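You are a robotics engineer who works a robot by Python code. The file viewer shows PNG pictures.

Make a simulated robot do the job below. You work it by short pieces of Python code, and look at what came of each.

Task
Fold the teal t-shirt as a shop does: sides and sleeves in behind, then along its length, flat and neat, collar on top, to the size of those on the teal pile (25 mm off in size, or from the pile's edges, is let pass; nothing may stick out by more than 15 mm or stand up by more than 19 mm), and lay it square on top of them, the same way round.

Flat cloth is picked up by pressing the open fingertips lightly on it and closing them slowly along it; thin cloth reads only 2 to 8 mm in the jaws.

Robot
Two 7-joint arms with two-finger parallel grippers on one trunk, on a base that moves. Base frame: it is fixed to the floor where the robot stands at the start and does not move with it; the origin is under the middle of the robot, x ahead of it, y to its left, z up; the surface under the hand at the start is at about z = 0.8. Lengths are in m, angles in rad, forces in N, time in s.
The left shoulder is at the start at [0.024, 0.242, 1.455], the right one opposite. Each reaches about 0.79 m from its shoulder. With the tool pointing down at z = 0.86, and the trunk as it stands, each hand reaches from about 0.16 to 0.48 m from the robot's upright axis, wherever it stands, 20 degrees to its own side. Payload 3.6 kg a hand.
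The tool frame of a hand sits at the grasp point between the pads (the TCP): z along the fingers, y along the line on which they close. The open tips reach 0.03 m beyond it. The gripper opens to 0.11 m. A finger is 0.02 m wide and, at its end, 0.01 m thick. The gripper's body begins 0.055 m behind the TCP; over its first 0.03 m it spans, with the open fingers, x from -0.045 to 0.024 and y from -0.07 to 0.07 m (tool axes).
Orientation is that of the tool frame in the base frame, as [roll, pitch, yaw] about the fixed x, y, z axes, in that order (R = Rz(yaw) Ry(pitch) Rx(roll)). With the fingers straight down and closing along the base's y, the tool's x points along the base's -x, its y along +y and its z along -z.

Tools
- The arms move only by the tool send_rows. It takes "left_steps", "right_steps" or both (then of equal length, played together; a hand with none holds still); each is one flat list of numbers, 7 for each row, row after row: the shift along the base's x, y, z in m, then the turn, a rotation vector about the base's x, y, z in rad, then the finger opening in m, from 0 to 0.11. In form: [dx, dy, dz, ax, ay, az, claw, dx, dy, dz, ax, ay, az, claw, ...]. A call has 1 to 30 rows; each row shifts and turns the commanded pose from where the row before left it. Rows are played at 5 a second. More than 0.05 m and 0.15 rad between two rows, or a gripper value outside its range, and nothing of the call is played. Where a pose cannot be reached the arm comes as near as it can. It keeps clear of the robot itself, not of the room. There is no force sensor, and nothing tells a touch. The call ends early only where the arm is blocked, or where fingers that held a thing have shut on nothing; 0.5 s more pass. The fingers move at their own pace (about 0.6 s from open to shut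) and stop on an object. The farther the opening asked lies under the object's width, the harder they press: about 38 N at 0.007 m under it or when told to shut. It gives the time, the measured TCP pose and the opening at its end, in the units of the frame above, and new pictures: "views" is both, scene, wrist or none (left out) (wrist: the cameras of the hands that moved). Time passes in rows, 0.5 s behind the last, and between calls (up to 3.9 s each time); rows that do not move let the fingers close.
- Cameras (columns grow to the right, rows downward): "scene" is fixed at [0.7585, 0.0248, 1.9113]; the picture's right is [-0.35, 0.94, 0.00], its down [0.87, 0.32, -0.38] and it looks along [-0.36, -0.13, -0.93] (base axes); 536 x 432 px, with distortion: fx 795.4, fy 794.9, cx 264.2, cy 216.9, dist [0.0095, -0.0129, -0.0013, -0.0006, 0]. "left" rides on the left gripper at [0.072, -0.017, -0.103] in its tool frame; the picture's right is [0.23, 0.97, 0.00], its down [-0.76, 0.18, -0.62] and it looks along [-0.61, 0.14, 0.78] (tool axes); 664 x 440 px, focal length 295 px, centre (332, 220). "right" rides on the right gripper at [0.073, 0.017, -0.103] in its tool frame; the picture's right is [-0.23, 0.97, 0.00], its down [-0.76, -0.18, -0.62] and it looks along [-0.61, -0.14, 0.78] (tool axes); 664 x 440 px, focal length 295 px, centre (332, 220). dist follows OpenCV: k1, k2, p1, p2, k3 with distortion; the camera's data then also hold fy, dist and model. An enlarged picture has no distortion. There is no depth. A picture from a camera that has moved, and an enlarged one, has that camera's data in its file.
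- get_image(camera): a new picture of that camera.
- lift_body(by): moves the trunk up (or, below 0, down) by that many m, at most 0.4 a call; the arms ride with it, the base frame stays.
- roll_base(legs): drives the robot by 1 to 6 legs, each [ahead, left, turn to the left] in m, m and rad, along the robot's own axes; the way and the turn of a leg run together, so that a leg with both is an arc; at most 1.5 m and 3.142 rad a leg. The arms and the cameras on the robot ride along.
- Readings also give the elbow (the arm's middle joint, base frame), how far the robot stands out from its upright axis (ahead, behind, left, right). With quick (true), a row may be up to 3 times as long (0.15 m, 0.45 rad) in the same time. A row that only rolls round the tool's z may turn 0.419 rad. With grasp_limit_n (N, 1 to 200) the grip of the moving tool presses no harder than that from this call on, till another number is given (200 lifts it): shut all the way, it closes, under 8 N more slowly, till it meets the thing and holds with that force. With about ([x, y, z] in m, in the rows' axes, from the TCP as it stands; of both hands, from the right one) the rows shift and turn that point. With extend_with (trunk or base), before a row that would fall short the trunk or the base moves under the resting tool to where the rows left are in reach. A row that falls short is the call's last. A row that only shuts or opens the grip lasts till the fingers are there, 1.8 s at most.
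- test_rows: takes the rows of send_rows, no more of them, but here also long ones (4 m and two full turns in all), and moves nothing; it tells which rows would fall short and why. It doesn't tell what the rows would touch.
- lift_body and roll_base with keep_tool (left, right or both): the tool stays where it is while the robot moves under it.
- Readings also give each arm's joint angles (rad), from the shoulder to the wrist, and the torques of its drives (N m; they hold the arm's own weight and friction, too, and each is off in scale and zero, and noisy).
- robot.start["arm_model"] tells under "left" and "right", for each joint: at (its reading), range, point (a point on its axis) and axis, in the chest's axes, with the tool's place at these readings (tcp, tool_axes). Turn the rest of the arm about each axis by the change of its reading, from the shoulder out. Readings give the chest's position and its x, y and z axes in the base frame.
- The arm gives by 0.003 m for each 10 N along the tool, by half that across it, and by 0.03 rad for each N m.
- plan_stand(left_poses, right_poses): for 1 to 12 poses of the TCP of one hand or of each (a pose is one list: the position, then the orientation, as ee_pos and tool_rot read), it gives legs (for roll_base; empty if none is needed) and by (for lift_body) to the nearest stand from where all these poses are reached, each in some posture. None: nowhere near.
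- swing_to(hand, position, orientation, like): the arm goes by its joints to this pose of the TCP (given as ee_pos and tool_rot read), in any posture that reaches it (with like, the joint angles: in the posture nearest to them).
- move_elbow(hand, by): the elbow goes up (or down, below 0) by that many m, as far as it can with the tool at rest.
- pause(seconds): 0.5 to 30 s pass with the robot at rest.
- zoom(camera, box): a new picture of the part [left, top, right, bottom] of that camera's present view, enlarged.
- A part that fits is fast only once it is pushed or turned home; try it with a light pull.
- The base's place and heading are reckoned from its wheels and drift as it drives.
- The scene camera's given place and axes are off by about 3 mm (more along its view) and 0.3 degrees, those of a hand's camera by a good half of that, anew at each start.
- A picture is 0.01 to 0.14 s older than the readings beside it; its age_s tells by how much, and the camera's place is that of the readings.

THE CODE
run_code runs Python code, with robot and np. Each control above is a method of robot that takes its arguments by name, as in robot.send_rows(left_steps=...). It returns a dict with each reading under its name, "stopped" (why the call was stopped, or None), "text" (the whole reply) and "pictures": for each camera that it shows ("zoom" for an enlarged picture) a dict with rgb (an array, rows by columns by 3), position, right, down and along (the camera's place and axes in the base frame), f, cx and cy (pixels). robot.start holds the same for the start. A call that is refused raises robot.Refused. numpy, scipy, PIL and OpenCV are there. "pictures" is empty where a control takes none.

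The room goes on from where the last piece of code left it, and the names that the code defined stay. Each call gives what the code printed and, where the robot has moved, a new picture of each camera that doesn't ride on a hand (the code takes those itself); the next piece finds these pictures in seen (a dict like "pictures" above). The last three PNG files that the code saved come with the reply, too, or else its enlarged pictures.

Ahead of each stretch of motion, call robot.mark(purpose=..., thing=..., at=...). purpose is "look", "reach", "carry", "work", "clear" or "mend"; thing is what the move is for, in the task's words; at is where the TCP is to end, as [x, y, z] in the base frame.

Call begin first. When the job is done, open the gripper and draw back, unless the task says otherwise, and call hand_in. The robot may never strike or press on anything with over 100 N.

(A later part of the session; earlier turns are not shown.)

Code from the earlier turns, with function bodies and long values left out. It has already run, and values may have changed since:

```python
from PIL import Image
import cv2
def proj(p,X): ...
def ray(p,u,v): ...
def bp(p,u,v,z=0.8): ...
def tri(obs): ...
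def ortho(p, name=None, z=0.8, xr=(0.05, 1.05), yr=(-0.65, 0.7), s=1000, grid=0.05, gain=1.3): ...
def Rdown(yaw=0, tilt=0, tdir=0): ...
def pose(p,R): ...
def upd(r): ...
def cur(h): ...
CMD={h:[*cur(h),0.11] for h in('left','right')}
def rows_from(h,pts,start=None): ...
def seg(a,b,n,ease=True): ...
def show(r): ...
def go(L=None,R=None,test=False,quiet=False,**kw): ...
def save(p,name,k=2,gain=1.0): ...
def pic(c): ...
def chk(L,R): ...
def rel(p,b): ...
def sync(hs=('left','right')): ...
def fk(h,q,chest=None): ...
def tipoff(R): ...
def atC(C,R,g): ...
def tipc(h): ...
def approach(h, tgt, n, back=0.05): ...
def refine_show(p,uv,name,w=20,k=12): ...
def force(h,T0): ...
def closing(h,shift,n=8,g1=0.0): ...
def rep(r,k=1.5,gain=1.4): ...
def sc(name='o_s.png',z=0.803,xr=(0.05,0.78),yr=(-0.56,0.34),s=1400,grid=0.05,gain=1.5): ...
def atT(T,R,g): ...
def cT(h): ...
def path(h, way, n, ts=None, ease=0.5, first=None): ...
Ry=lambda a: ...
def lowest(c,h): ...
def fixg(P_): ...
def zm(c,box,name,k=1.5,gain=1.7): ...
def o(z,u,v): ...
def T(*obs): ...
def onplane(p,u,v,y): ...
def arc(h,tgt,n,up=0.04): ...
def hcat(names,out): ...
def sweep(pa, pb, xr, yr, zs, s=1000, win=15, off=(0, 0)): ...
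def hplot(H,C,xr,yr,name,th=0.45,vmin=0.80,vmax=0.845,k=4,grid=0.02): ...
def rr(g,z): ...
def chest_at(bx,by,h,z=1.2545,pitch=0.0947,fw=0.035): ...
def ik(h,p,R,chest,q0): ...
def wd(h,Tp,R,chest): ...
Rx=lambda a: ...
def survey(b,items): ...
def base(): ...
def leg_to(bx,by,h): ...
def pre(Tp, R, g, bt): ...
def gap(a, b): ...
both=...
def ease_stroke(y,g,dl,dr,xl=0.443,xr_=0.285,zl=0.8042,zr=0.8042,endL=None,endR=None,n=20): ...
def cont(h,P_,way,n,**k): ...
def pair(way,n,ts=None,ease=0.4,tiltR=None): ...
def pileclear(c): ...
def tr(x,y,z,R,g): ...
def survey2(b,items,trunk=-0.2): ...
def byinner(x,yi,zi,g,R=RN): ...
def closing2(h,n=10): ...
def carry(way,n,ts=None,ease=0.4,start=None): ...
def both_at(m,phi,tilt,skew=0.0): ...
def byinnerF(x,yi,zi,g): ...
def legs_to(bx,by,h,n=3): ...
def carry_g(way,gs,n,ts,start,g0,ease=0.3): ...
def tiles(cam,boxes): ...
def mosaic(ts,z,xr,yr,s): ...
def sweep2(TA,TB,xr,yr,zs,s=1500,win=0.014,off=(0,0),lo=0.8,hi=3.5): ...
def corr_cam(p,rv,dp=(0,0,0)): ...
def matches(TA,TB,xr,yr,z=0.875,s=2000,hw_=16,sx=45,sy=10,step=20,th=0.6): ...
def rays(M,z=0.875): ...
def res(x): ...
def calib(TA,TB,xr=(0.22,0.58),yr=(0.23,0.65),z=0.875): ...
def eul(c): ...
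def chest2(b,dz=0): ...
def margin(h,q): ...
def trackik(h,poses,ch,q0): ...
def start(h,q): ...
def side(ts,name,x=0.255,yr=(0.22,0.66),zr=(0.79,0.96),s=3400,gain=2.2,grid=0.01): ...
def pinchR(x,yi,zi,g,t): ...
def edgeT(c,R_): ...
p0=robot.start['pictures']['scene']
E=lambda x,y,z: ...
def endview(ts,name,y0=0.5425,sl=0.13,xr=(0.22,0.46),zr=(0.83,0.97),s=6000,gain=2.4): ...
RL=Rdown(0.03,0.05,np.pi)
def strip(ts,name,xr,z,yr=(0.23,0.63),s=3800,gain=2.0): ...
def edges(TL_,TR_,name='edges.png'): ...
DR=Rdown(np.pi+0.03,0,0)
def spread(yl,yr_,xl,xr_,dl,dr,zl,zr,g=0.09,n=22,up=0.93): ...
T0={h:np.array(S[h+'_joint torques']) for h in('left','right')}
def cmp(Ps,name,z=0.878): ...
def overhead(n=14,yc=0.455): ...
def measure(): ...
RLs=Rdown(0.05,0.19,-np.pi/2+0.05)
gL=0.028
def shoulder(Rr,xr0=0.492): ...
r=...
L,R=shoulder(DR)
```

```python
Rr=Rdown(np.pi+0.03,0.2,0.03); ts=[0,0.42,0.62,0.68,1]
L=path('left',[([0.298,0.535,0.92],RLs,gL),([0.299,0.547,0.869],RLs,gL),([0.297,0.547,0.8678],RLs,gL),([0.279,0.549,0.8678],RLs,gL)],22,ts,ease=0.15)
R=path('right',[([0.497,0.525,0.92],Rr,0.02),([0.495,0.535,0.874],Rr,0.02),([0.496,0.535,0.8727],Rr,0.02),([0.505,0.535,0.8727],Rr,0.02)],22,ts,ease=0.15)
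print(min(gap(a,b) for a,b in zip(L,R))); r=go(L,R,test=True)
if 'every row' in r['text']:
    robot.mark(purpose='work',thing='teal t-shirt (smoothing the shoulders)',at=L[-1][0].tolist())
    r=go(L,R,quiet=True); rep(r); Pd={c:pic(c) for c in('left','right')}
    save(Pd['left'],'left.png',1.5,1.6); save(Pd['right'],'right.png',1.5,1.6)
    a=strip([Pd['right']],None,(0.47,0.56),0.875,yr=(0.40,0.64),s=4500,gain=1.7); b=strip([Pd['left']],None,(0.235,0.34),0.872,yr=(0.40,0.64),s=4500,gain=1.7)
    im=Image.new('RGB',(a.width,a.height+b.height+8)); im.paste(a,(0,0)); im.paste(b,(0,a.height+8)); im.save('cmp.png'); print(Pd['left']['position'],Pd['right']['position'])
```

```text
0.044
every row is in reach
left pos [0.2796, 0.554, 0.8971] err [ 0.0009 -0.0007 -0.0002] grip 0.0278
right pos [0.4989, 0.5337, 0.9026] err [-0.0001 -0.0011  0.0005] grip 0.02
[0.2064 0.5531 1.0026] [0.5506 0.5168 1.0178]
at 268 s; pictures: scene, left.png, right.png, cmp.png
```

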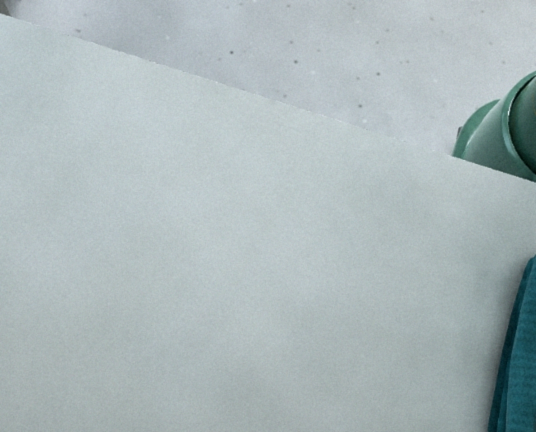

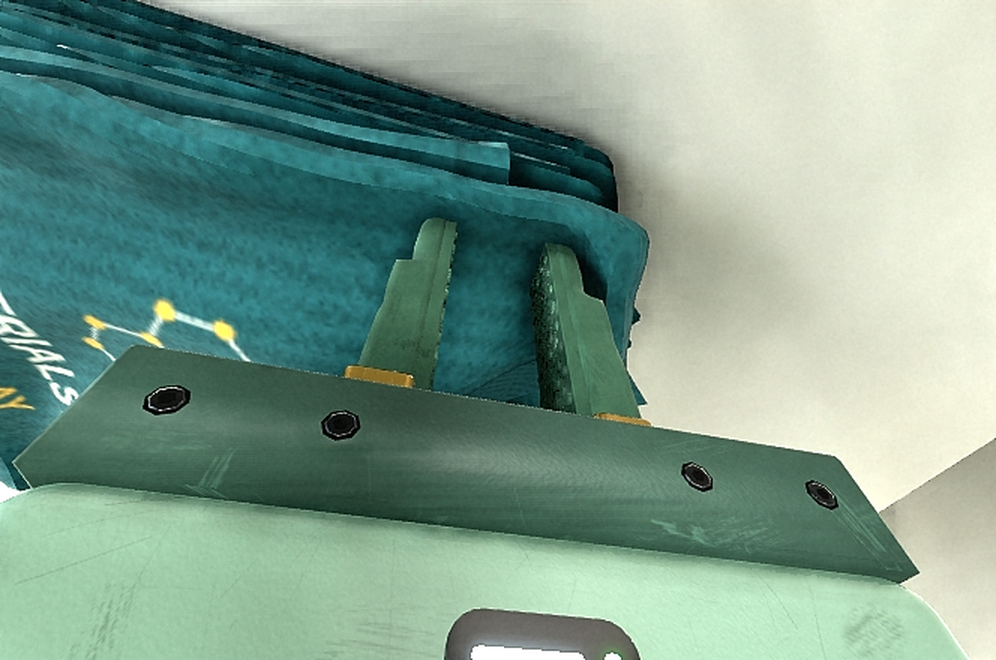

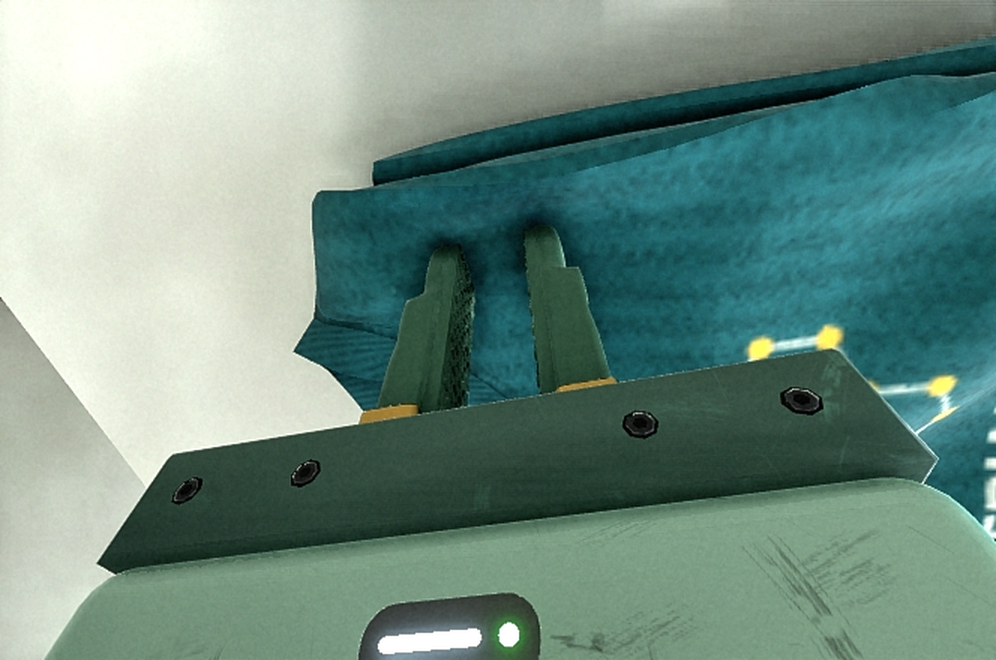

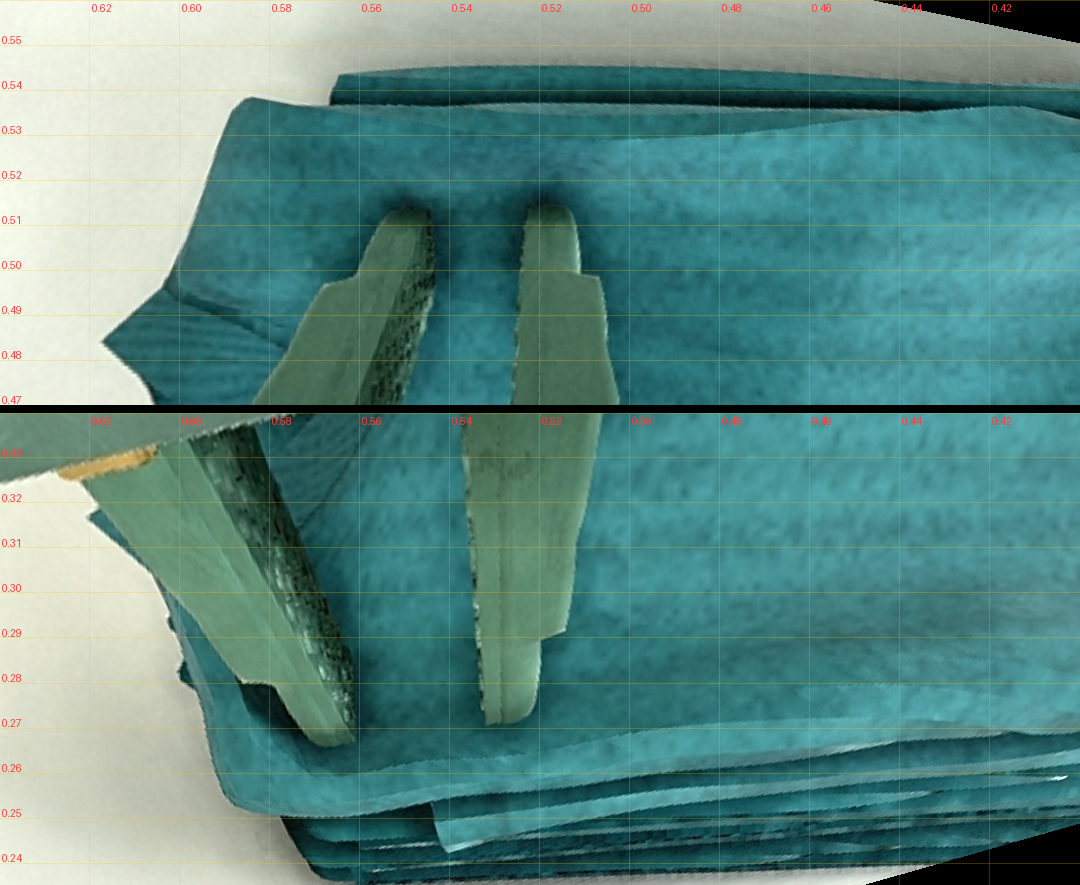

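```python
L,R=overhead(); r=go(L,R,test=True)
if 'every row' in r['text']:
    robot.mark(purpose='clear',thing='teal t-shirt on the pile',at=L[-1][0].tolist())
    r=go(L,R,quiet=True); P={c:pic(c) for c in('left','right')}; P7=P
    both(P,xr=(0.2,0.6),yr=(0.2,0.68),z=0.875,s=1700)
    TL7,TR7,H7,C7=measure()
```

```text
every row is in reach
386 [ 0.0049 -0.0057 -0.0055  0.0007  0.0019  0.0039] 0.06 mm
at 271 s; pictures: scene, both.png, h.png, edges.png
```

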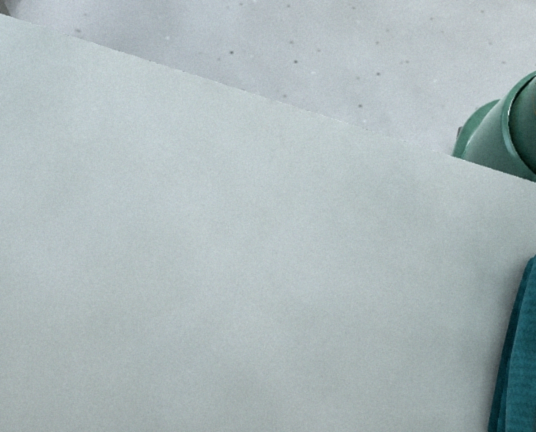

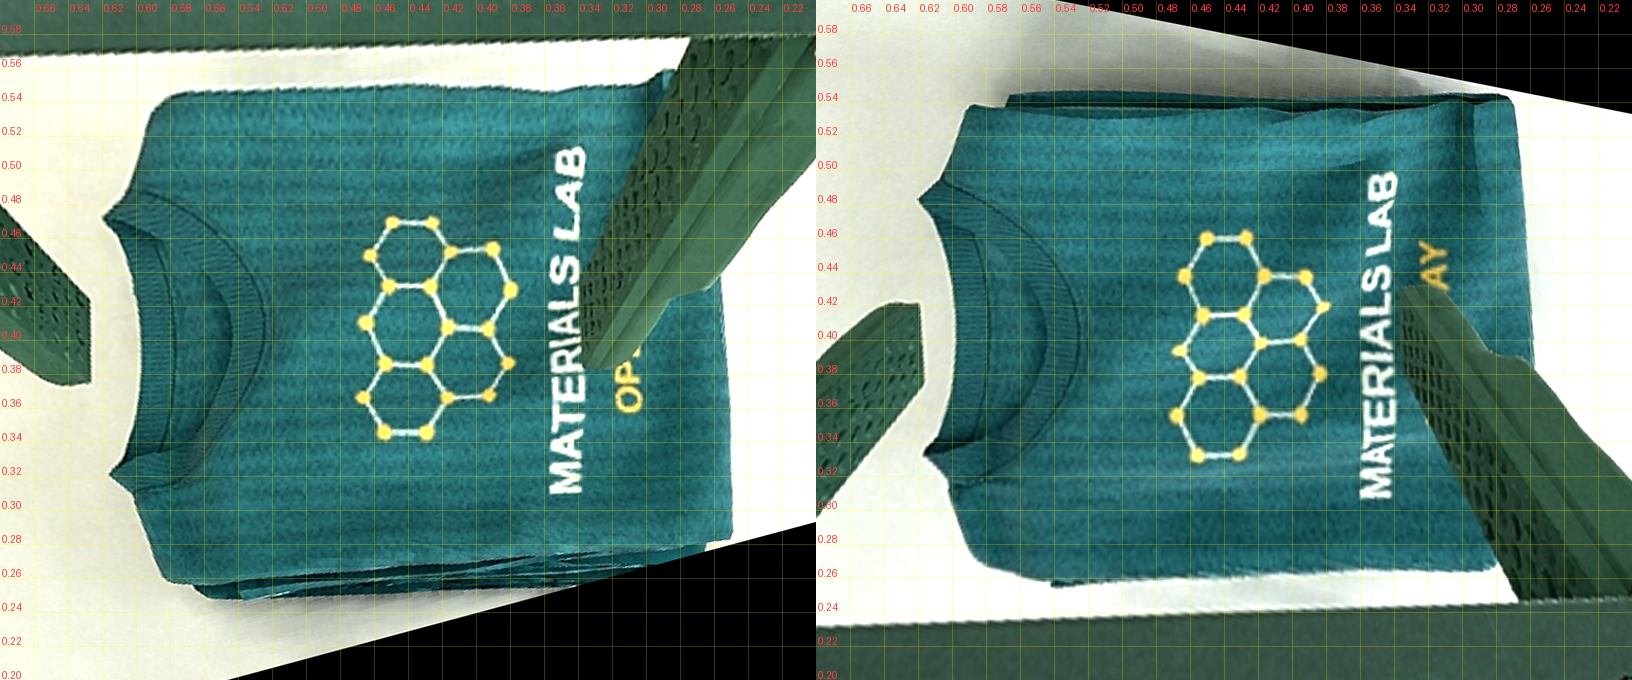

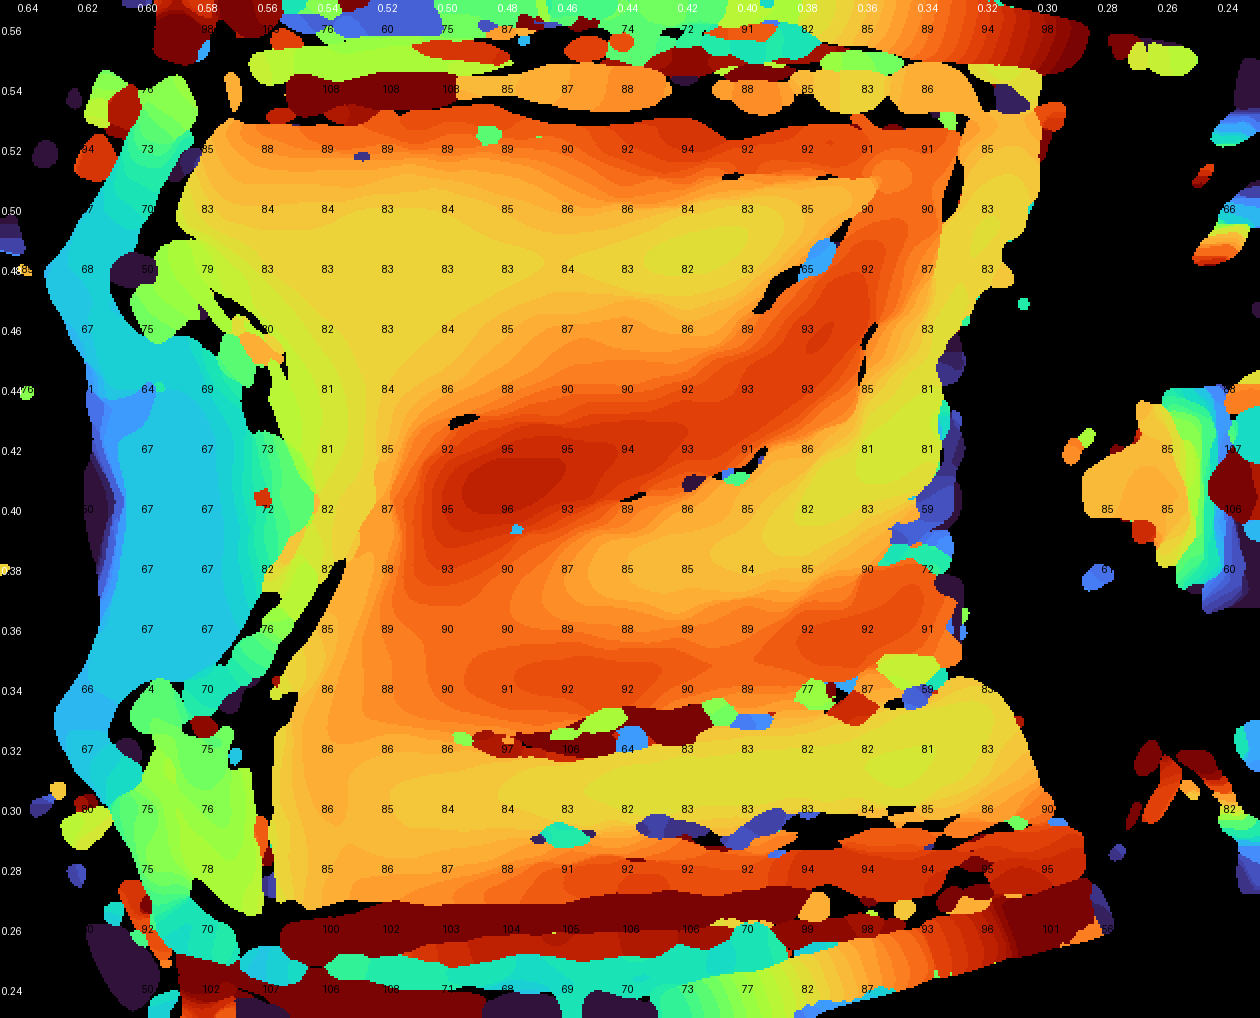

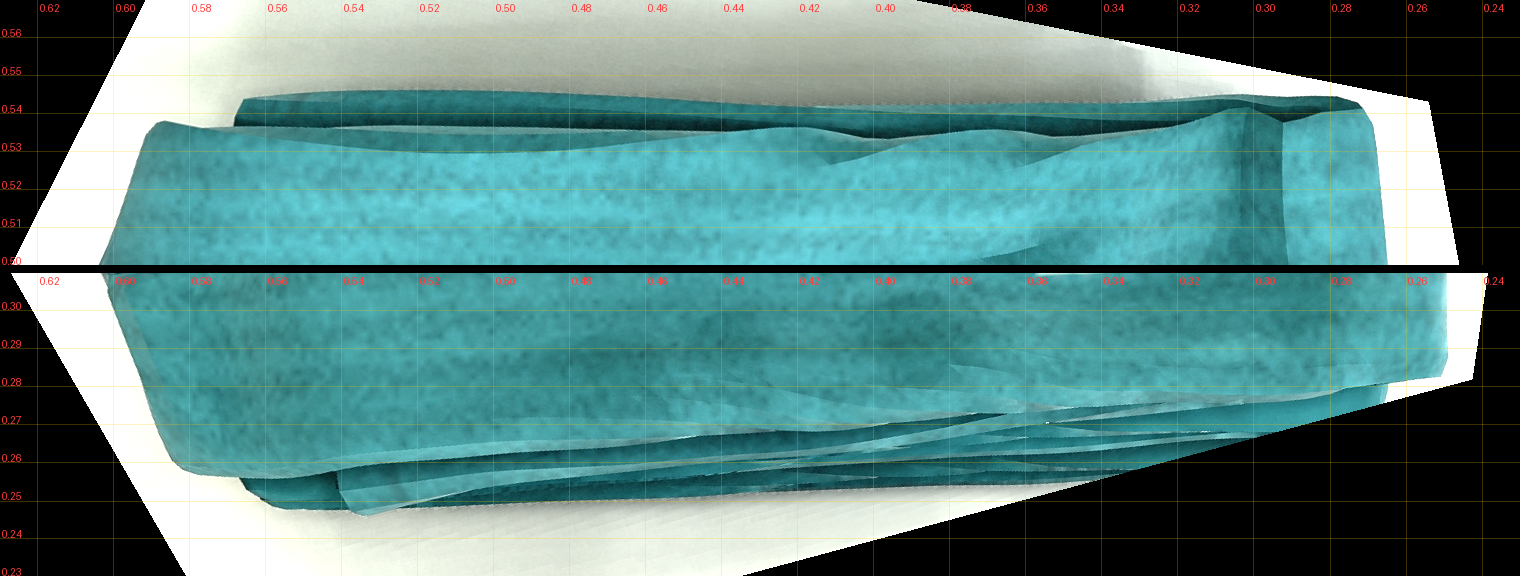

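```python
Zf=zm('right',[430,0,560,86],'zr.png',1.6,2.0); Zg=zm('left',[130,190,260,276],'zl.png',1.6,2.0)
ps=pic('scene'); a=ortho(p0,z=0.81,xr=(0.2,0.56),yr=(0.2,0.34),s=2000); b=ortho(ps,z=0.81,xr=(0.2,0.56),yr=(0.2,0.34),s=2000)
Image.fromarray(np.clip(np.hstack([a,b])*1.6,0,255).astype('u1')).save('o.png')
```

```text
at 271 s; pictures: zr.png, zl.png, o.png
```

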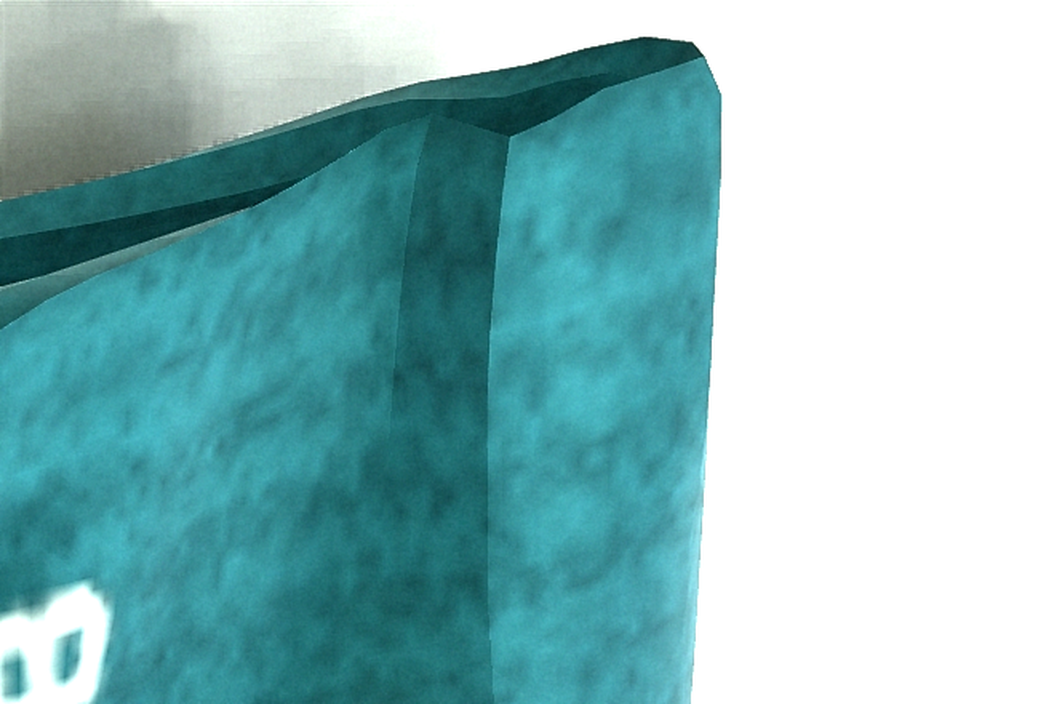

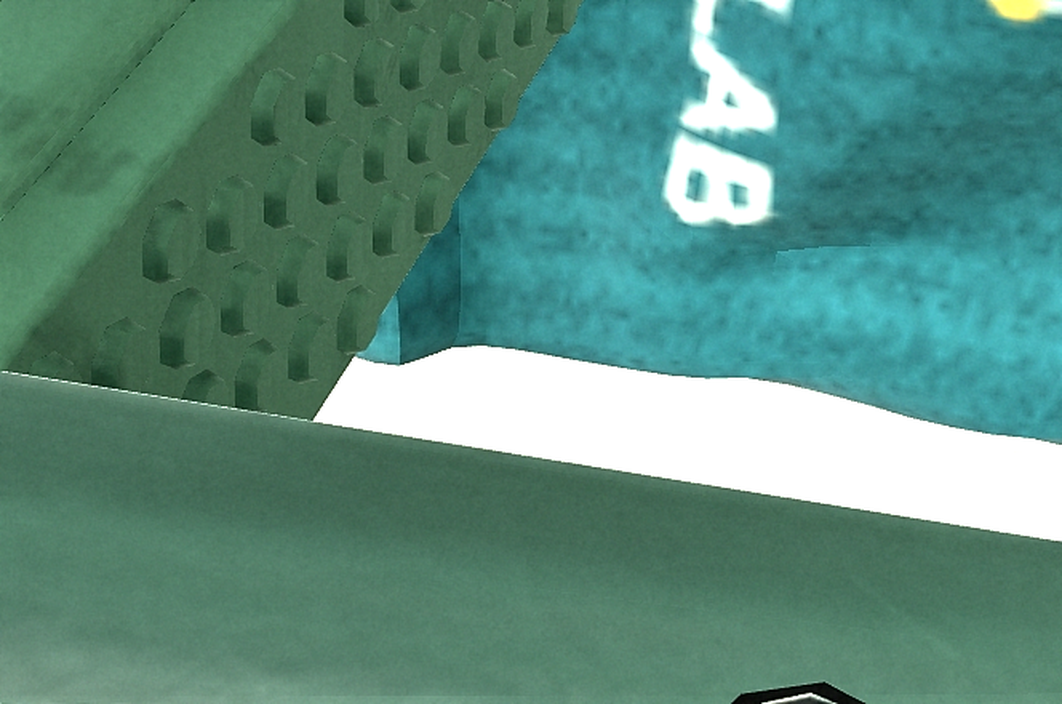

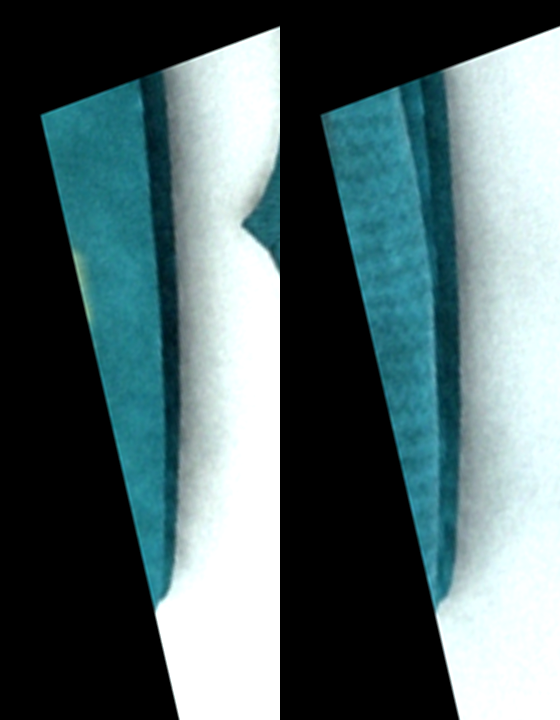

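```python
print('crest',T((Zf,510,136),(Zg,400,364)),'foot',T((Zf,430,116),(Zg,457,346)))
Zh=zm('left',[385,115,470,171],'zl.png',1.2,2.0); Zi=zm('right',[235,200,320,256],'zr.png',1.2,2.0)
def tipof(Z,d):
    g=Z['rgb'].astype(float); m=(g[...,0]<0.55*g[...,2])&(g[...,2]>0.9*g[...,1]); m=cv2.morphologyEx(m.astype('u1'),cv2.MORPH_OPEN,np.ones((2,2),'u1')); v,u=np.nonzero(m); k=np.argmax(u*d[0]+v*d[1]); return (Z,u[k],v[k])
a=tipof(Zh,(1,0.45)); b=tipof(Zi,(-1,0.5)); print(a[1:],b[1:],tri([a,b]))
```

```text
crest ([0.5398, 0.3003, 0.8964], [[5.2, -0.9], [3.2, -0.1]]) foot ([0.5425, 0.3056, 0.8864], [[2.9, -0.5], [1.7, 0.0]])
(np.int64(536), np.int64(182)) (np.int64(109), np.int64(253)) (array([0.32380727, 0.62267031, 0.86392791]), [array([-0.3, -0.1]), array([-0.2,  0.1])])
at 271 s; pictures: zl.png, zr.png
```

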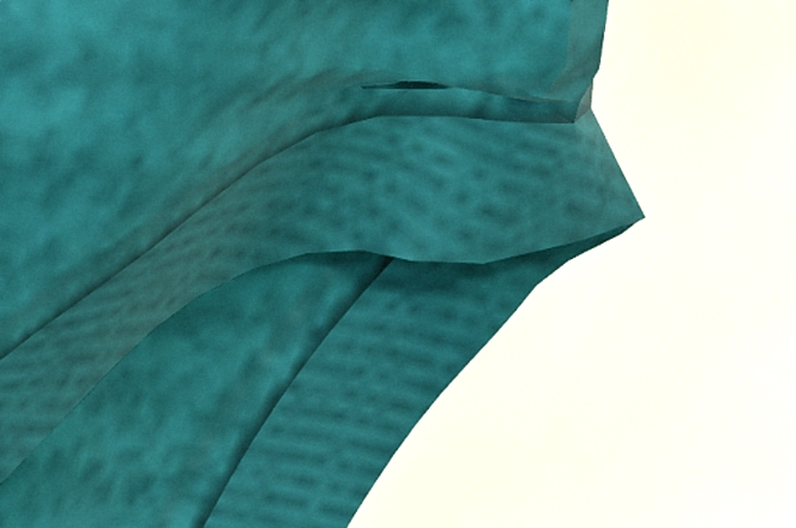

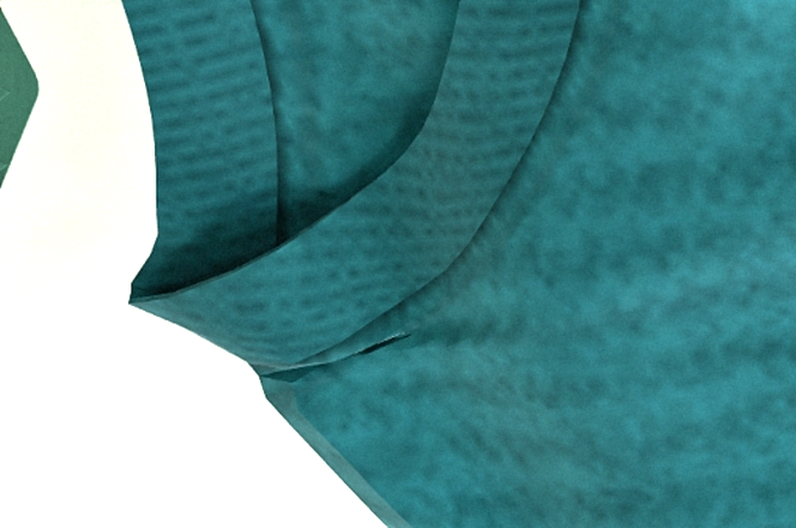

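```python
Rside=Rdown(-0.25,np.pi/2-0.55,-0.25)
Lb=path('left',[([0.21,0.53,1.02],Rdown(-0.1,0.5,-0.1),0.11),([0.135,0.56,0.905],Rside,0.11)],14,[0,0.5,1],ease=0.3)
Rb=path('right',[([0.46,0.465,1.0],DR,0.07),([0.414,0.475,0.915],DR,0.04),([0.412,0.475,0.877],DR,0.04)],18,[0,0.35,0.7,1],ease=0.2)
Lb+= [Lb[-1]]*4
print(min(gap(a,b) for a,b in zip(Lb,Rb)),lowest(Lb[-1],'left')); go(Lb,Rb,test=True)
first=(np.array([0.412,0.475,0.877]),DR,0.04)
Rc=path('right',[([0.412,0.474,0.905],DR,0.04),([0.36,0.41,0.93],DR,0.045),([0.293,0.335,0.912],DR,0.05),([0.290,0.332,0.885],DR,0.05),([0.287,0.332,0.873],DR,0.05)],15,[0,0.17,0.42,0.68,0.85,1],ease=0.1,first=first)
first=(np.array([0.287,0.332,0.873]),DR,0.05)
Rd=path('right',[([0.289,0.332,0.903],DR,0.05),([0.41,0.328,0.935],DR,0.045),([0.520,0.325,0.914],DR,0.04),([0.524,0.322,0.888],DR,0.04),([0.524,0.319,0.874],DR,0.04)],17,[0,0.15,0.43,0.72,0.87,1],ease=0.1,first=first)
r=go(Lb[-1:]*1+[Lb[-1]]*3,[Rb[-1],Rc[8],Rc[-1],Rd[-1]],test=True); print(gap(Lb[-1],Rc[-1]))
```

```text
0.083 (np.float64(0.929), np.float64(0.883), np.float64(0.96))
every row is in reach
every row is in reach
0.199
at 271 s; pictures: scene
```

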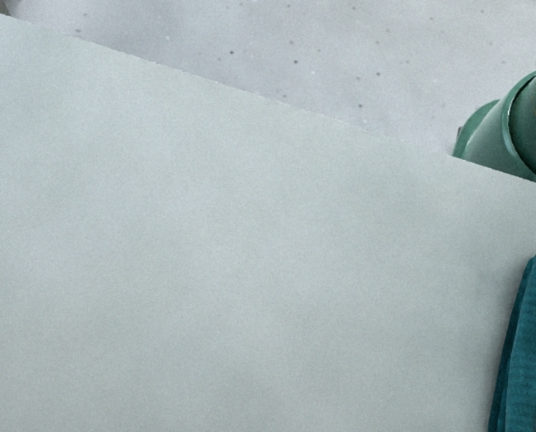

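```python
robot.mark(purpose='work',thing='teal t-shirt (patting it flat)',at=Rb[-1][0].tolist())
r=go(Lb,Rb,quiet=True); rep(r)
if not r['stopped'] and abs(cur('right')[0][2]-CMD['right'][0][2])<0.003:
    robot.mark(purpose='work',thing='teal t-shirt (patting it flat)',at=Rc[-1][0].tolist())
    r=go(None,Rc,quiet=True); rep(r)
    if not r['stopped'] and abs(cur('right')[0][2]-CMD['right'][0][2])<0.003:
        robot.mark(purpose='work',thing='teal t-shirt (patting it flat)',at=Rd[-1][0].tolist())
        r=go(None,Rd,quiet=True); rep(r)
p=pic('left'); print(p['position']); save(p,'left.png',1.5,1.6); save(pic('right'),'right.png',1.5,1.6)
```

```text
left pos [0.1105, 0.5655, 0.9201] err [ 0.0003 -0.0008 -0.0006] grip 0.1098
right pos [0.4125, 0.4746, 0.9074] err [ 0.0005 -0.0004  0.0004] grip 0.0389
left pos [0.1105, 0.5654, 0.9202] err [ 0.0003 -0.0009 -0.0005] grip 0.1098
right pos [0.287, 0.331, 0.9042] err [ 0.     -0.001   0.0012] grip 0.049
left pos [0.1105, 0.5655, 0.9202] err [ 0.0003 -0.0008 -0.0005] grip 0.1098
right pos [0.5237, 0.3182, 0.9044] err [-0.0003 -0.0008  0.0004] grip 0.0398
[-0.0162  0.5801  0.9136]
at 283 s; pictures: scene, left.png, right.png
```

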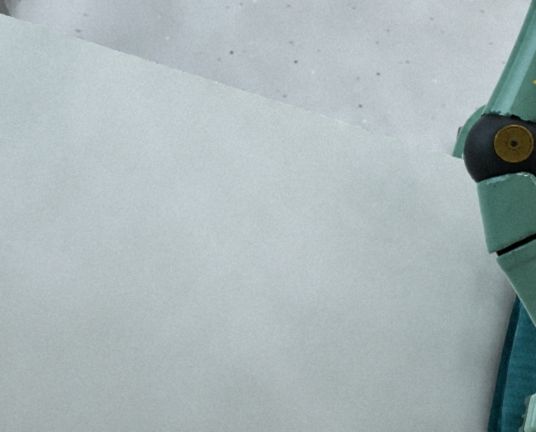

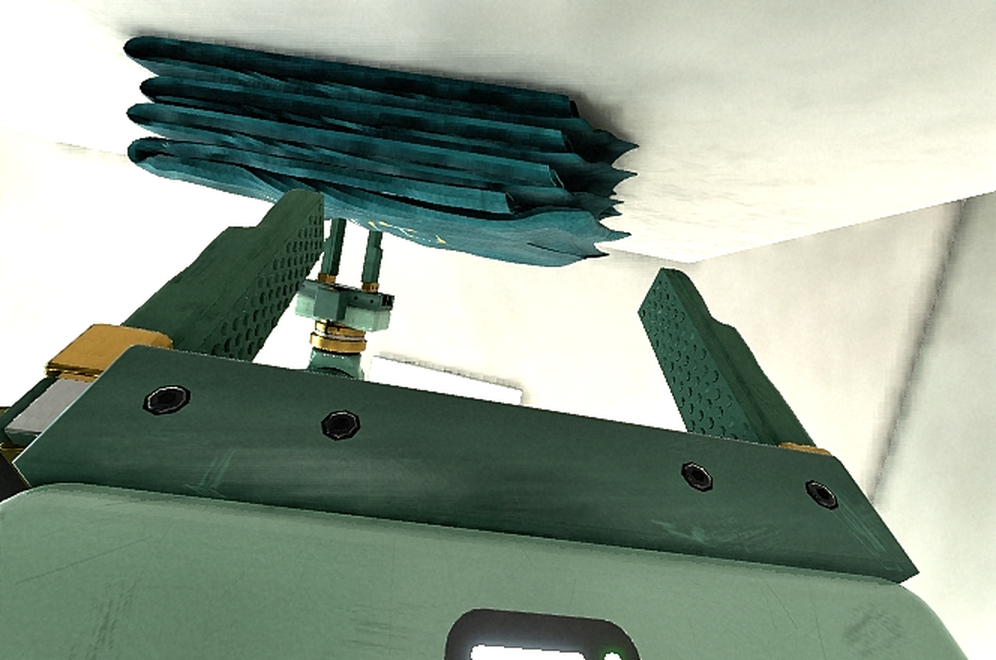

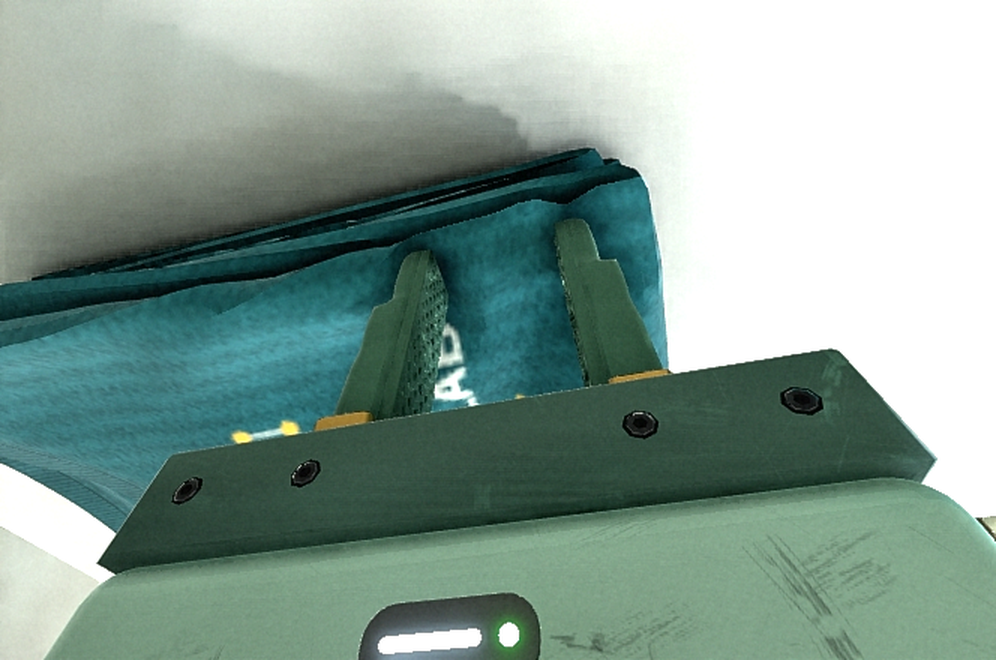

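```python
R=path('right',[([0.524,0.319,0.92],DR,0.04),([0.50,0.39,1.12],Rdown(np.pi+0.03,0.05,0),0.11)],13,[0,0.33,1],ease=0.3)
r=go(None,R,test=True)
robot.mark(purpose='clear',thing='teal t-shirt on the pile',at=R[-1][0].tolist())
r=go(None,R,quiet=True); rep(r)
p=pic('left'); TS=tiles('left',[[70,10,270,143],[240,40,440,173],[160,70,360,203],[240,80,440,213]]); side(TS+[p],'s2.png',x=0.265,yr=(0.22,0.66),zr=(0.79,0.93),s=3500)
pr_=pic('right'); TR8=tiles('right',[[x,y,x+196,y+130] for x in(170,320) for y in(0,75,150)])
strip(TR8+[pr_],None,(0.22,0.58),0.875,yr=(0.22,0.66),s=2400,gain=1.7).save('o.png'); save(pr_,'right.png',1.5,1.5); print(pr_['position'])
```

```text
every row is in reach
left pos [0.1105, 0.5655, 0.9201] err [ 0.0003 -0.0008 -0.0006] grip 0.1098
right pos [0.4981, 0.3891, 1.1501] err [-0.0004 -0.0009  0.0001] grip 0.1099
[0.5663 0.3737 1.2568]
at 286 s; pictures: scene, s2.png, o.png, right.png
```

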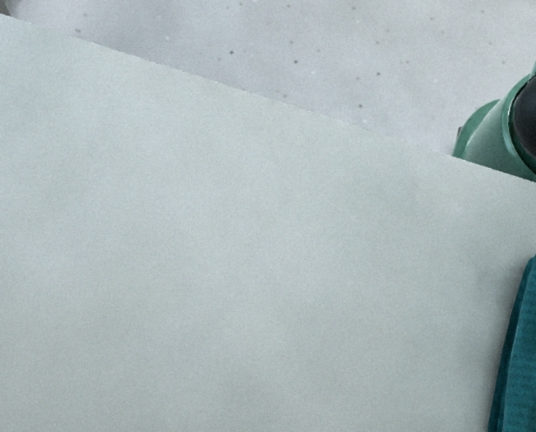

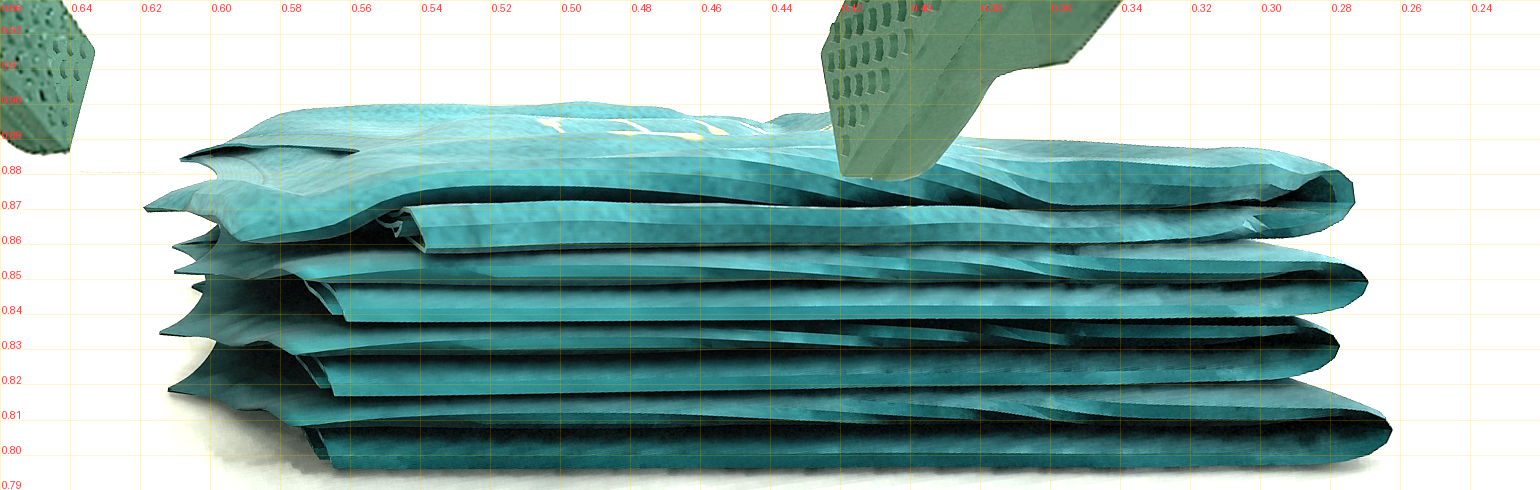

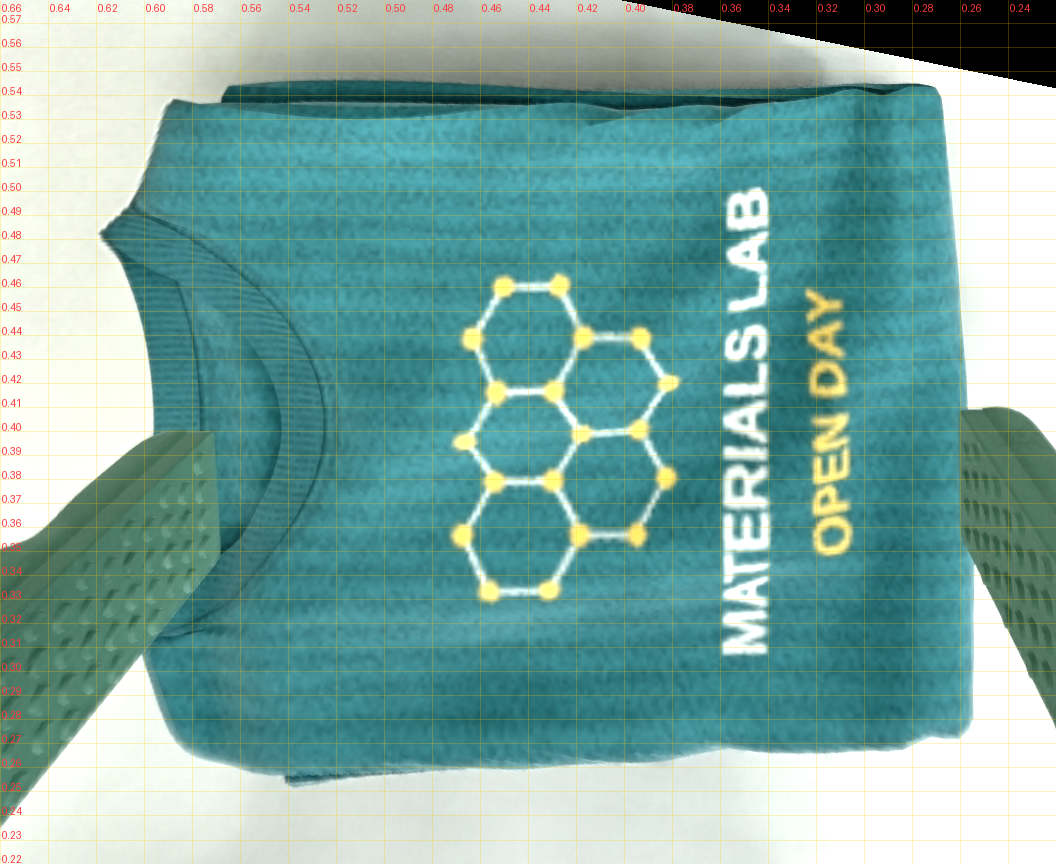

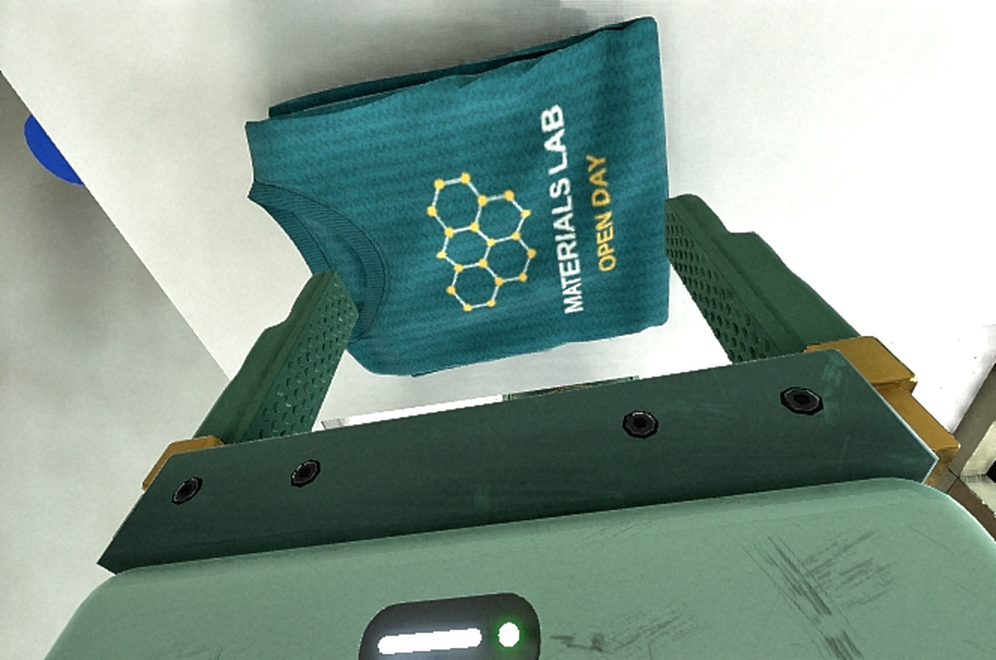

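Request:
hand_in()

```text
Handed in.
```

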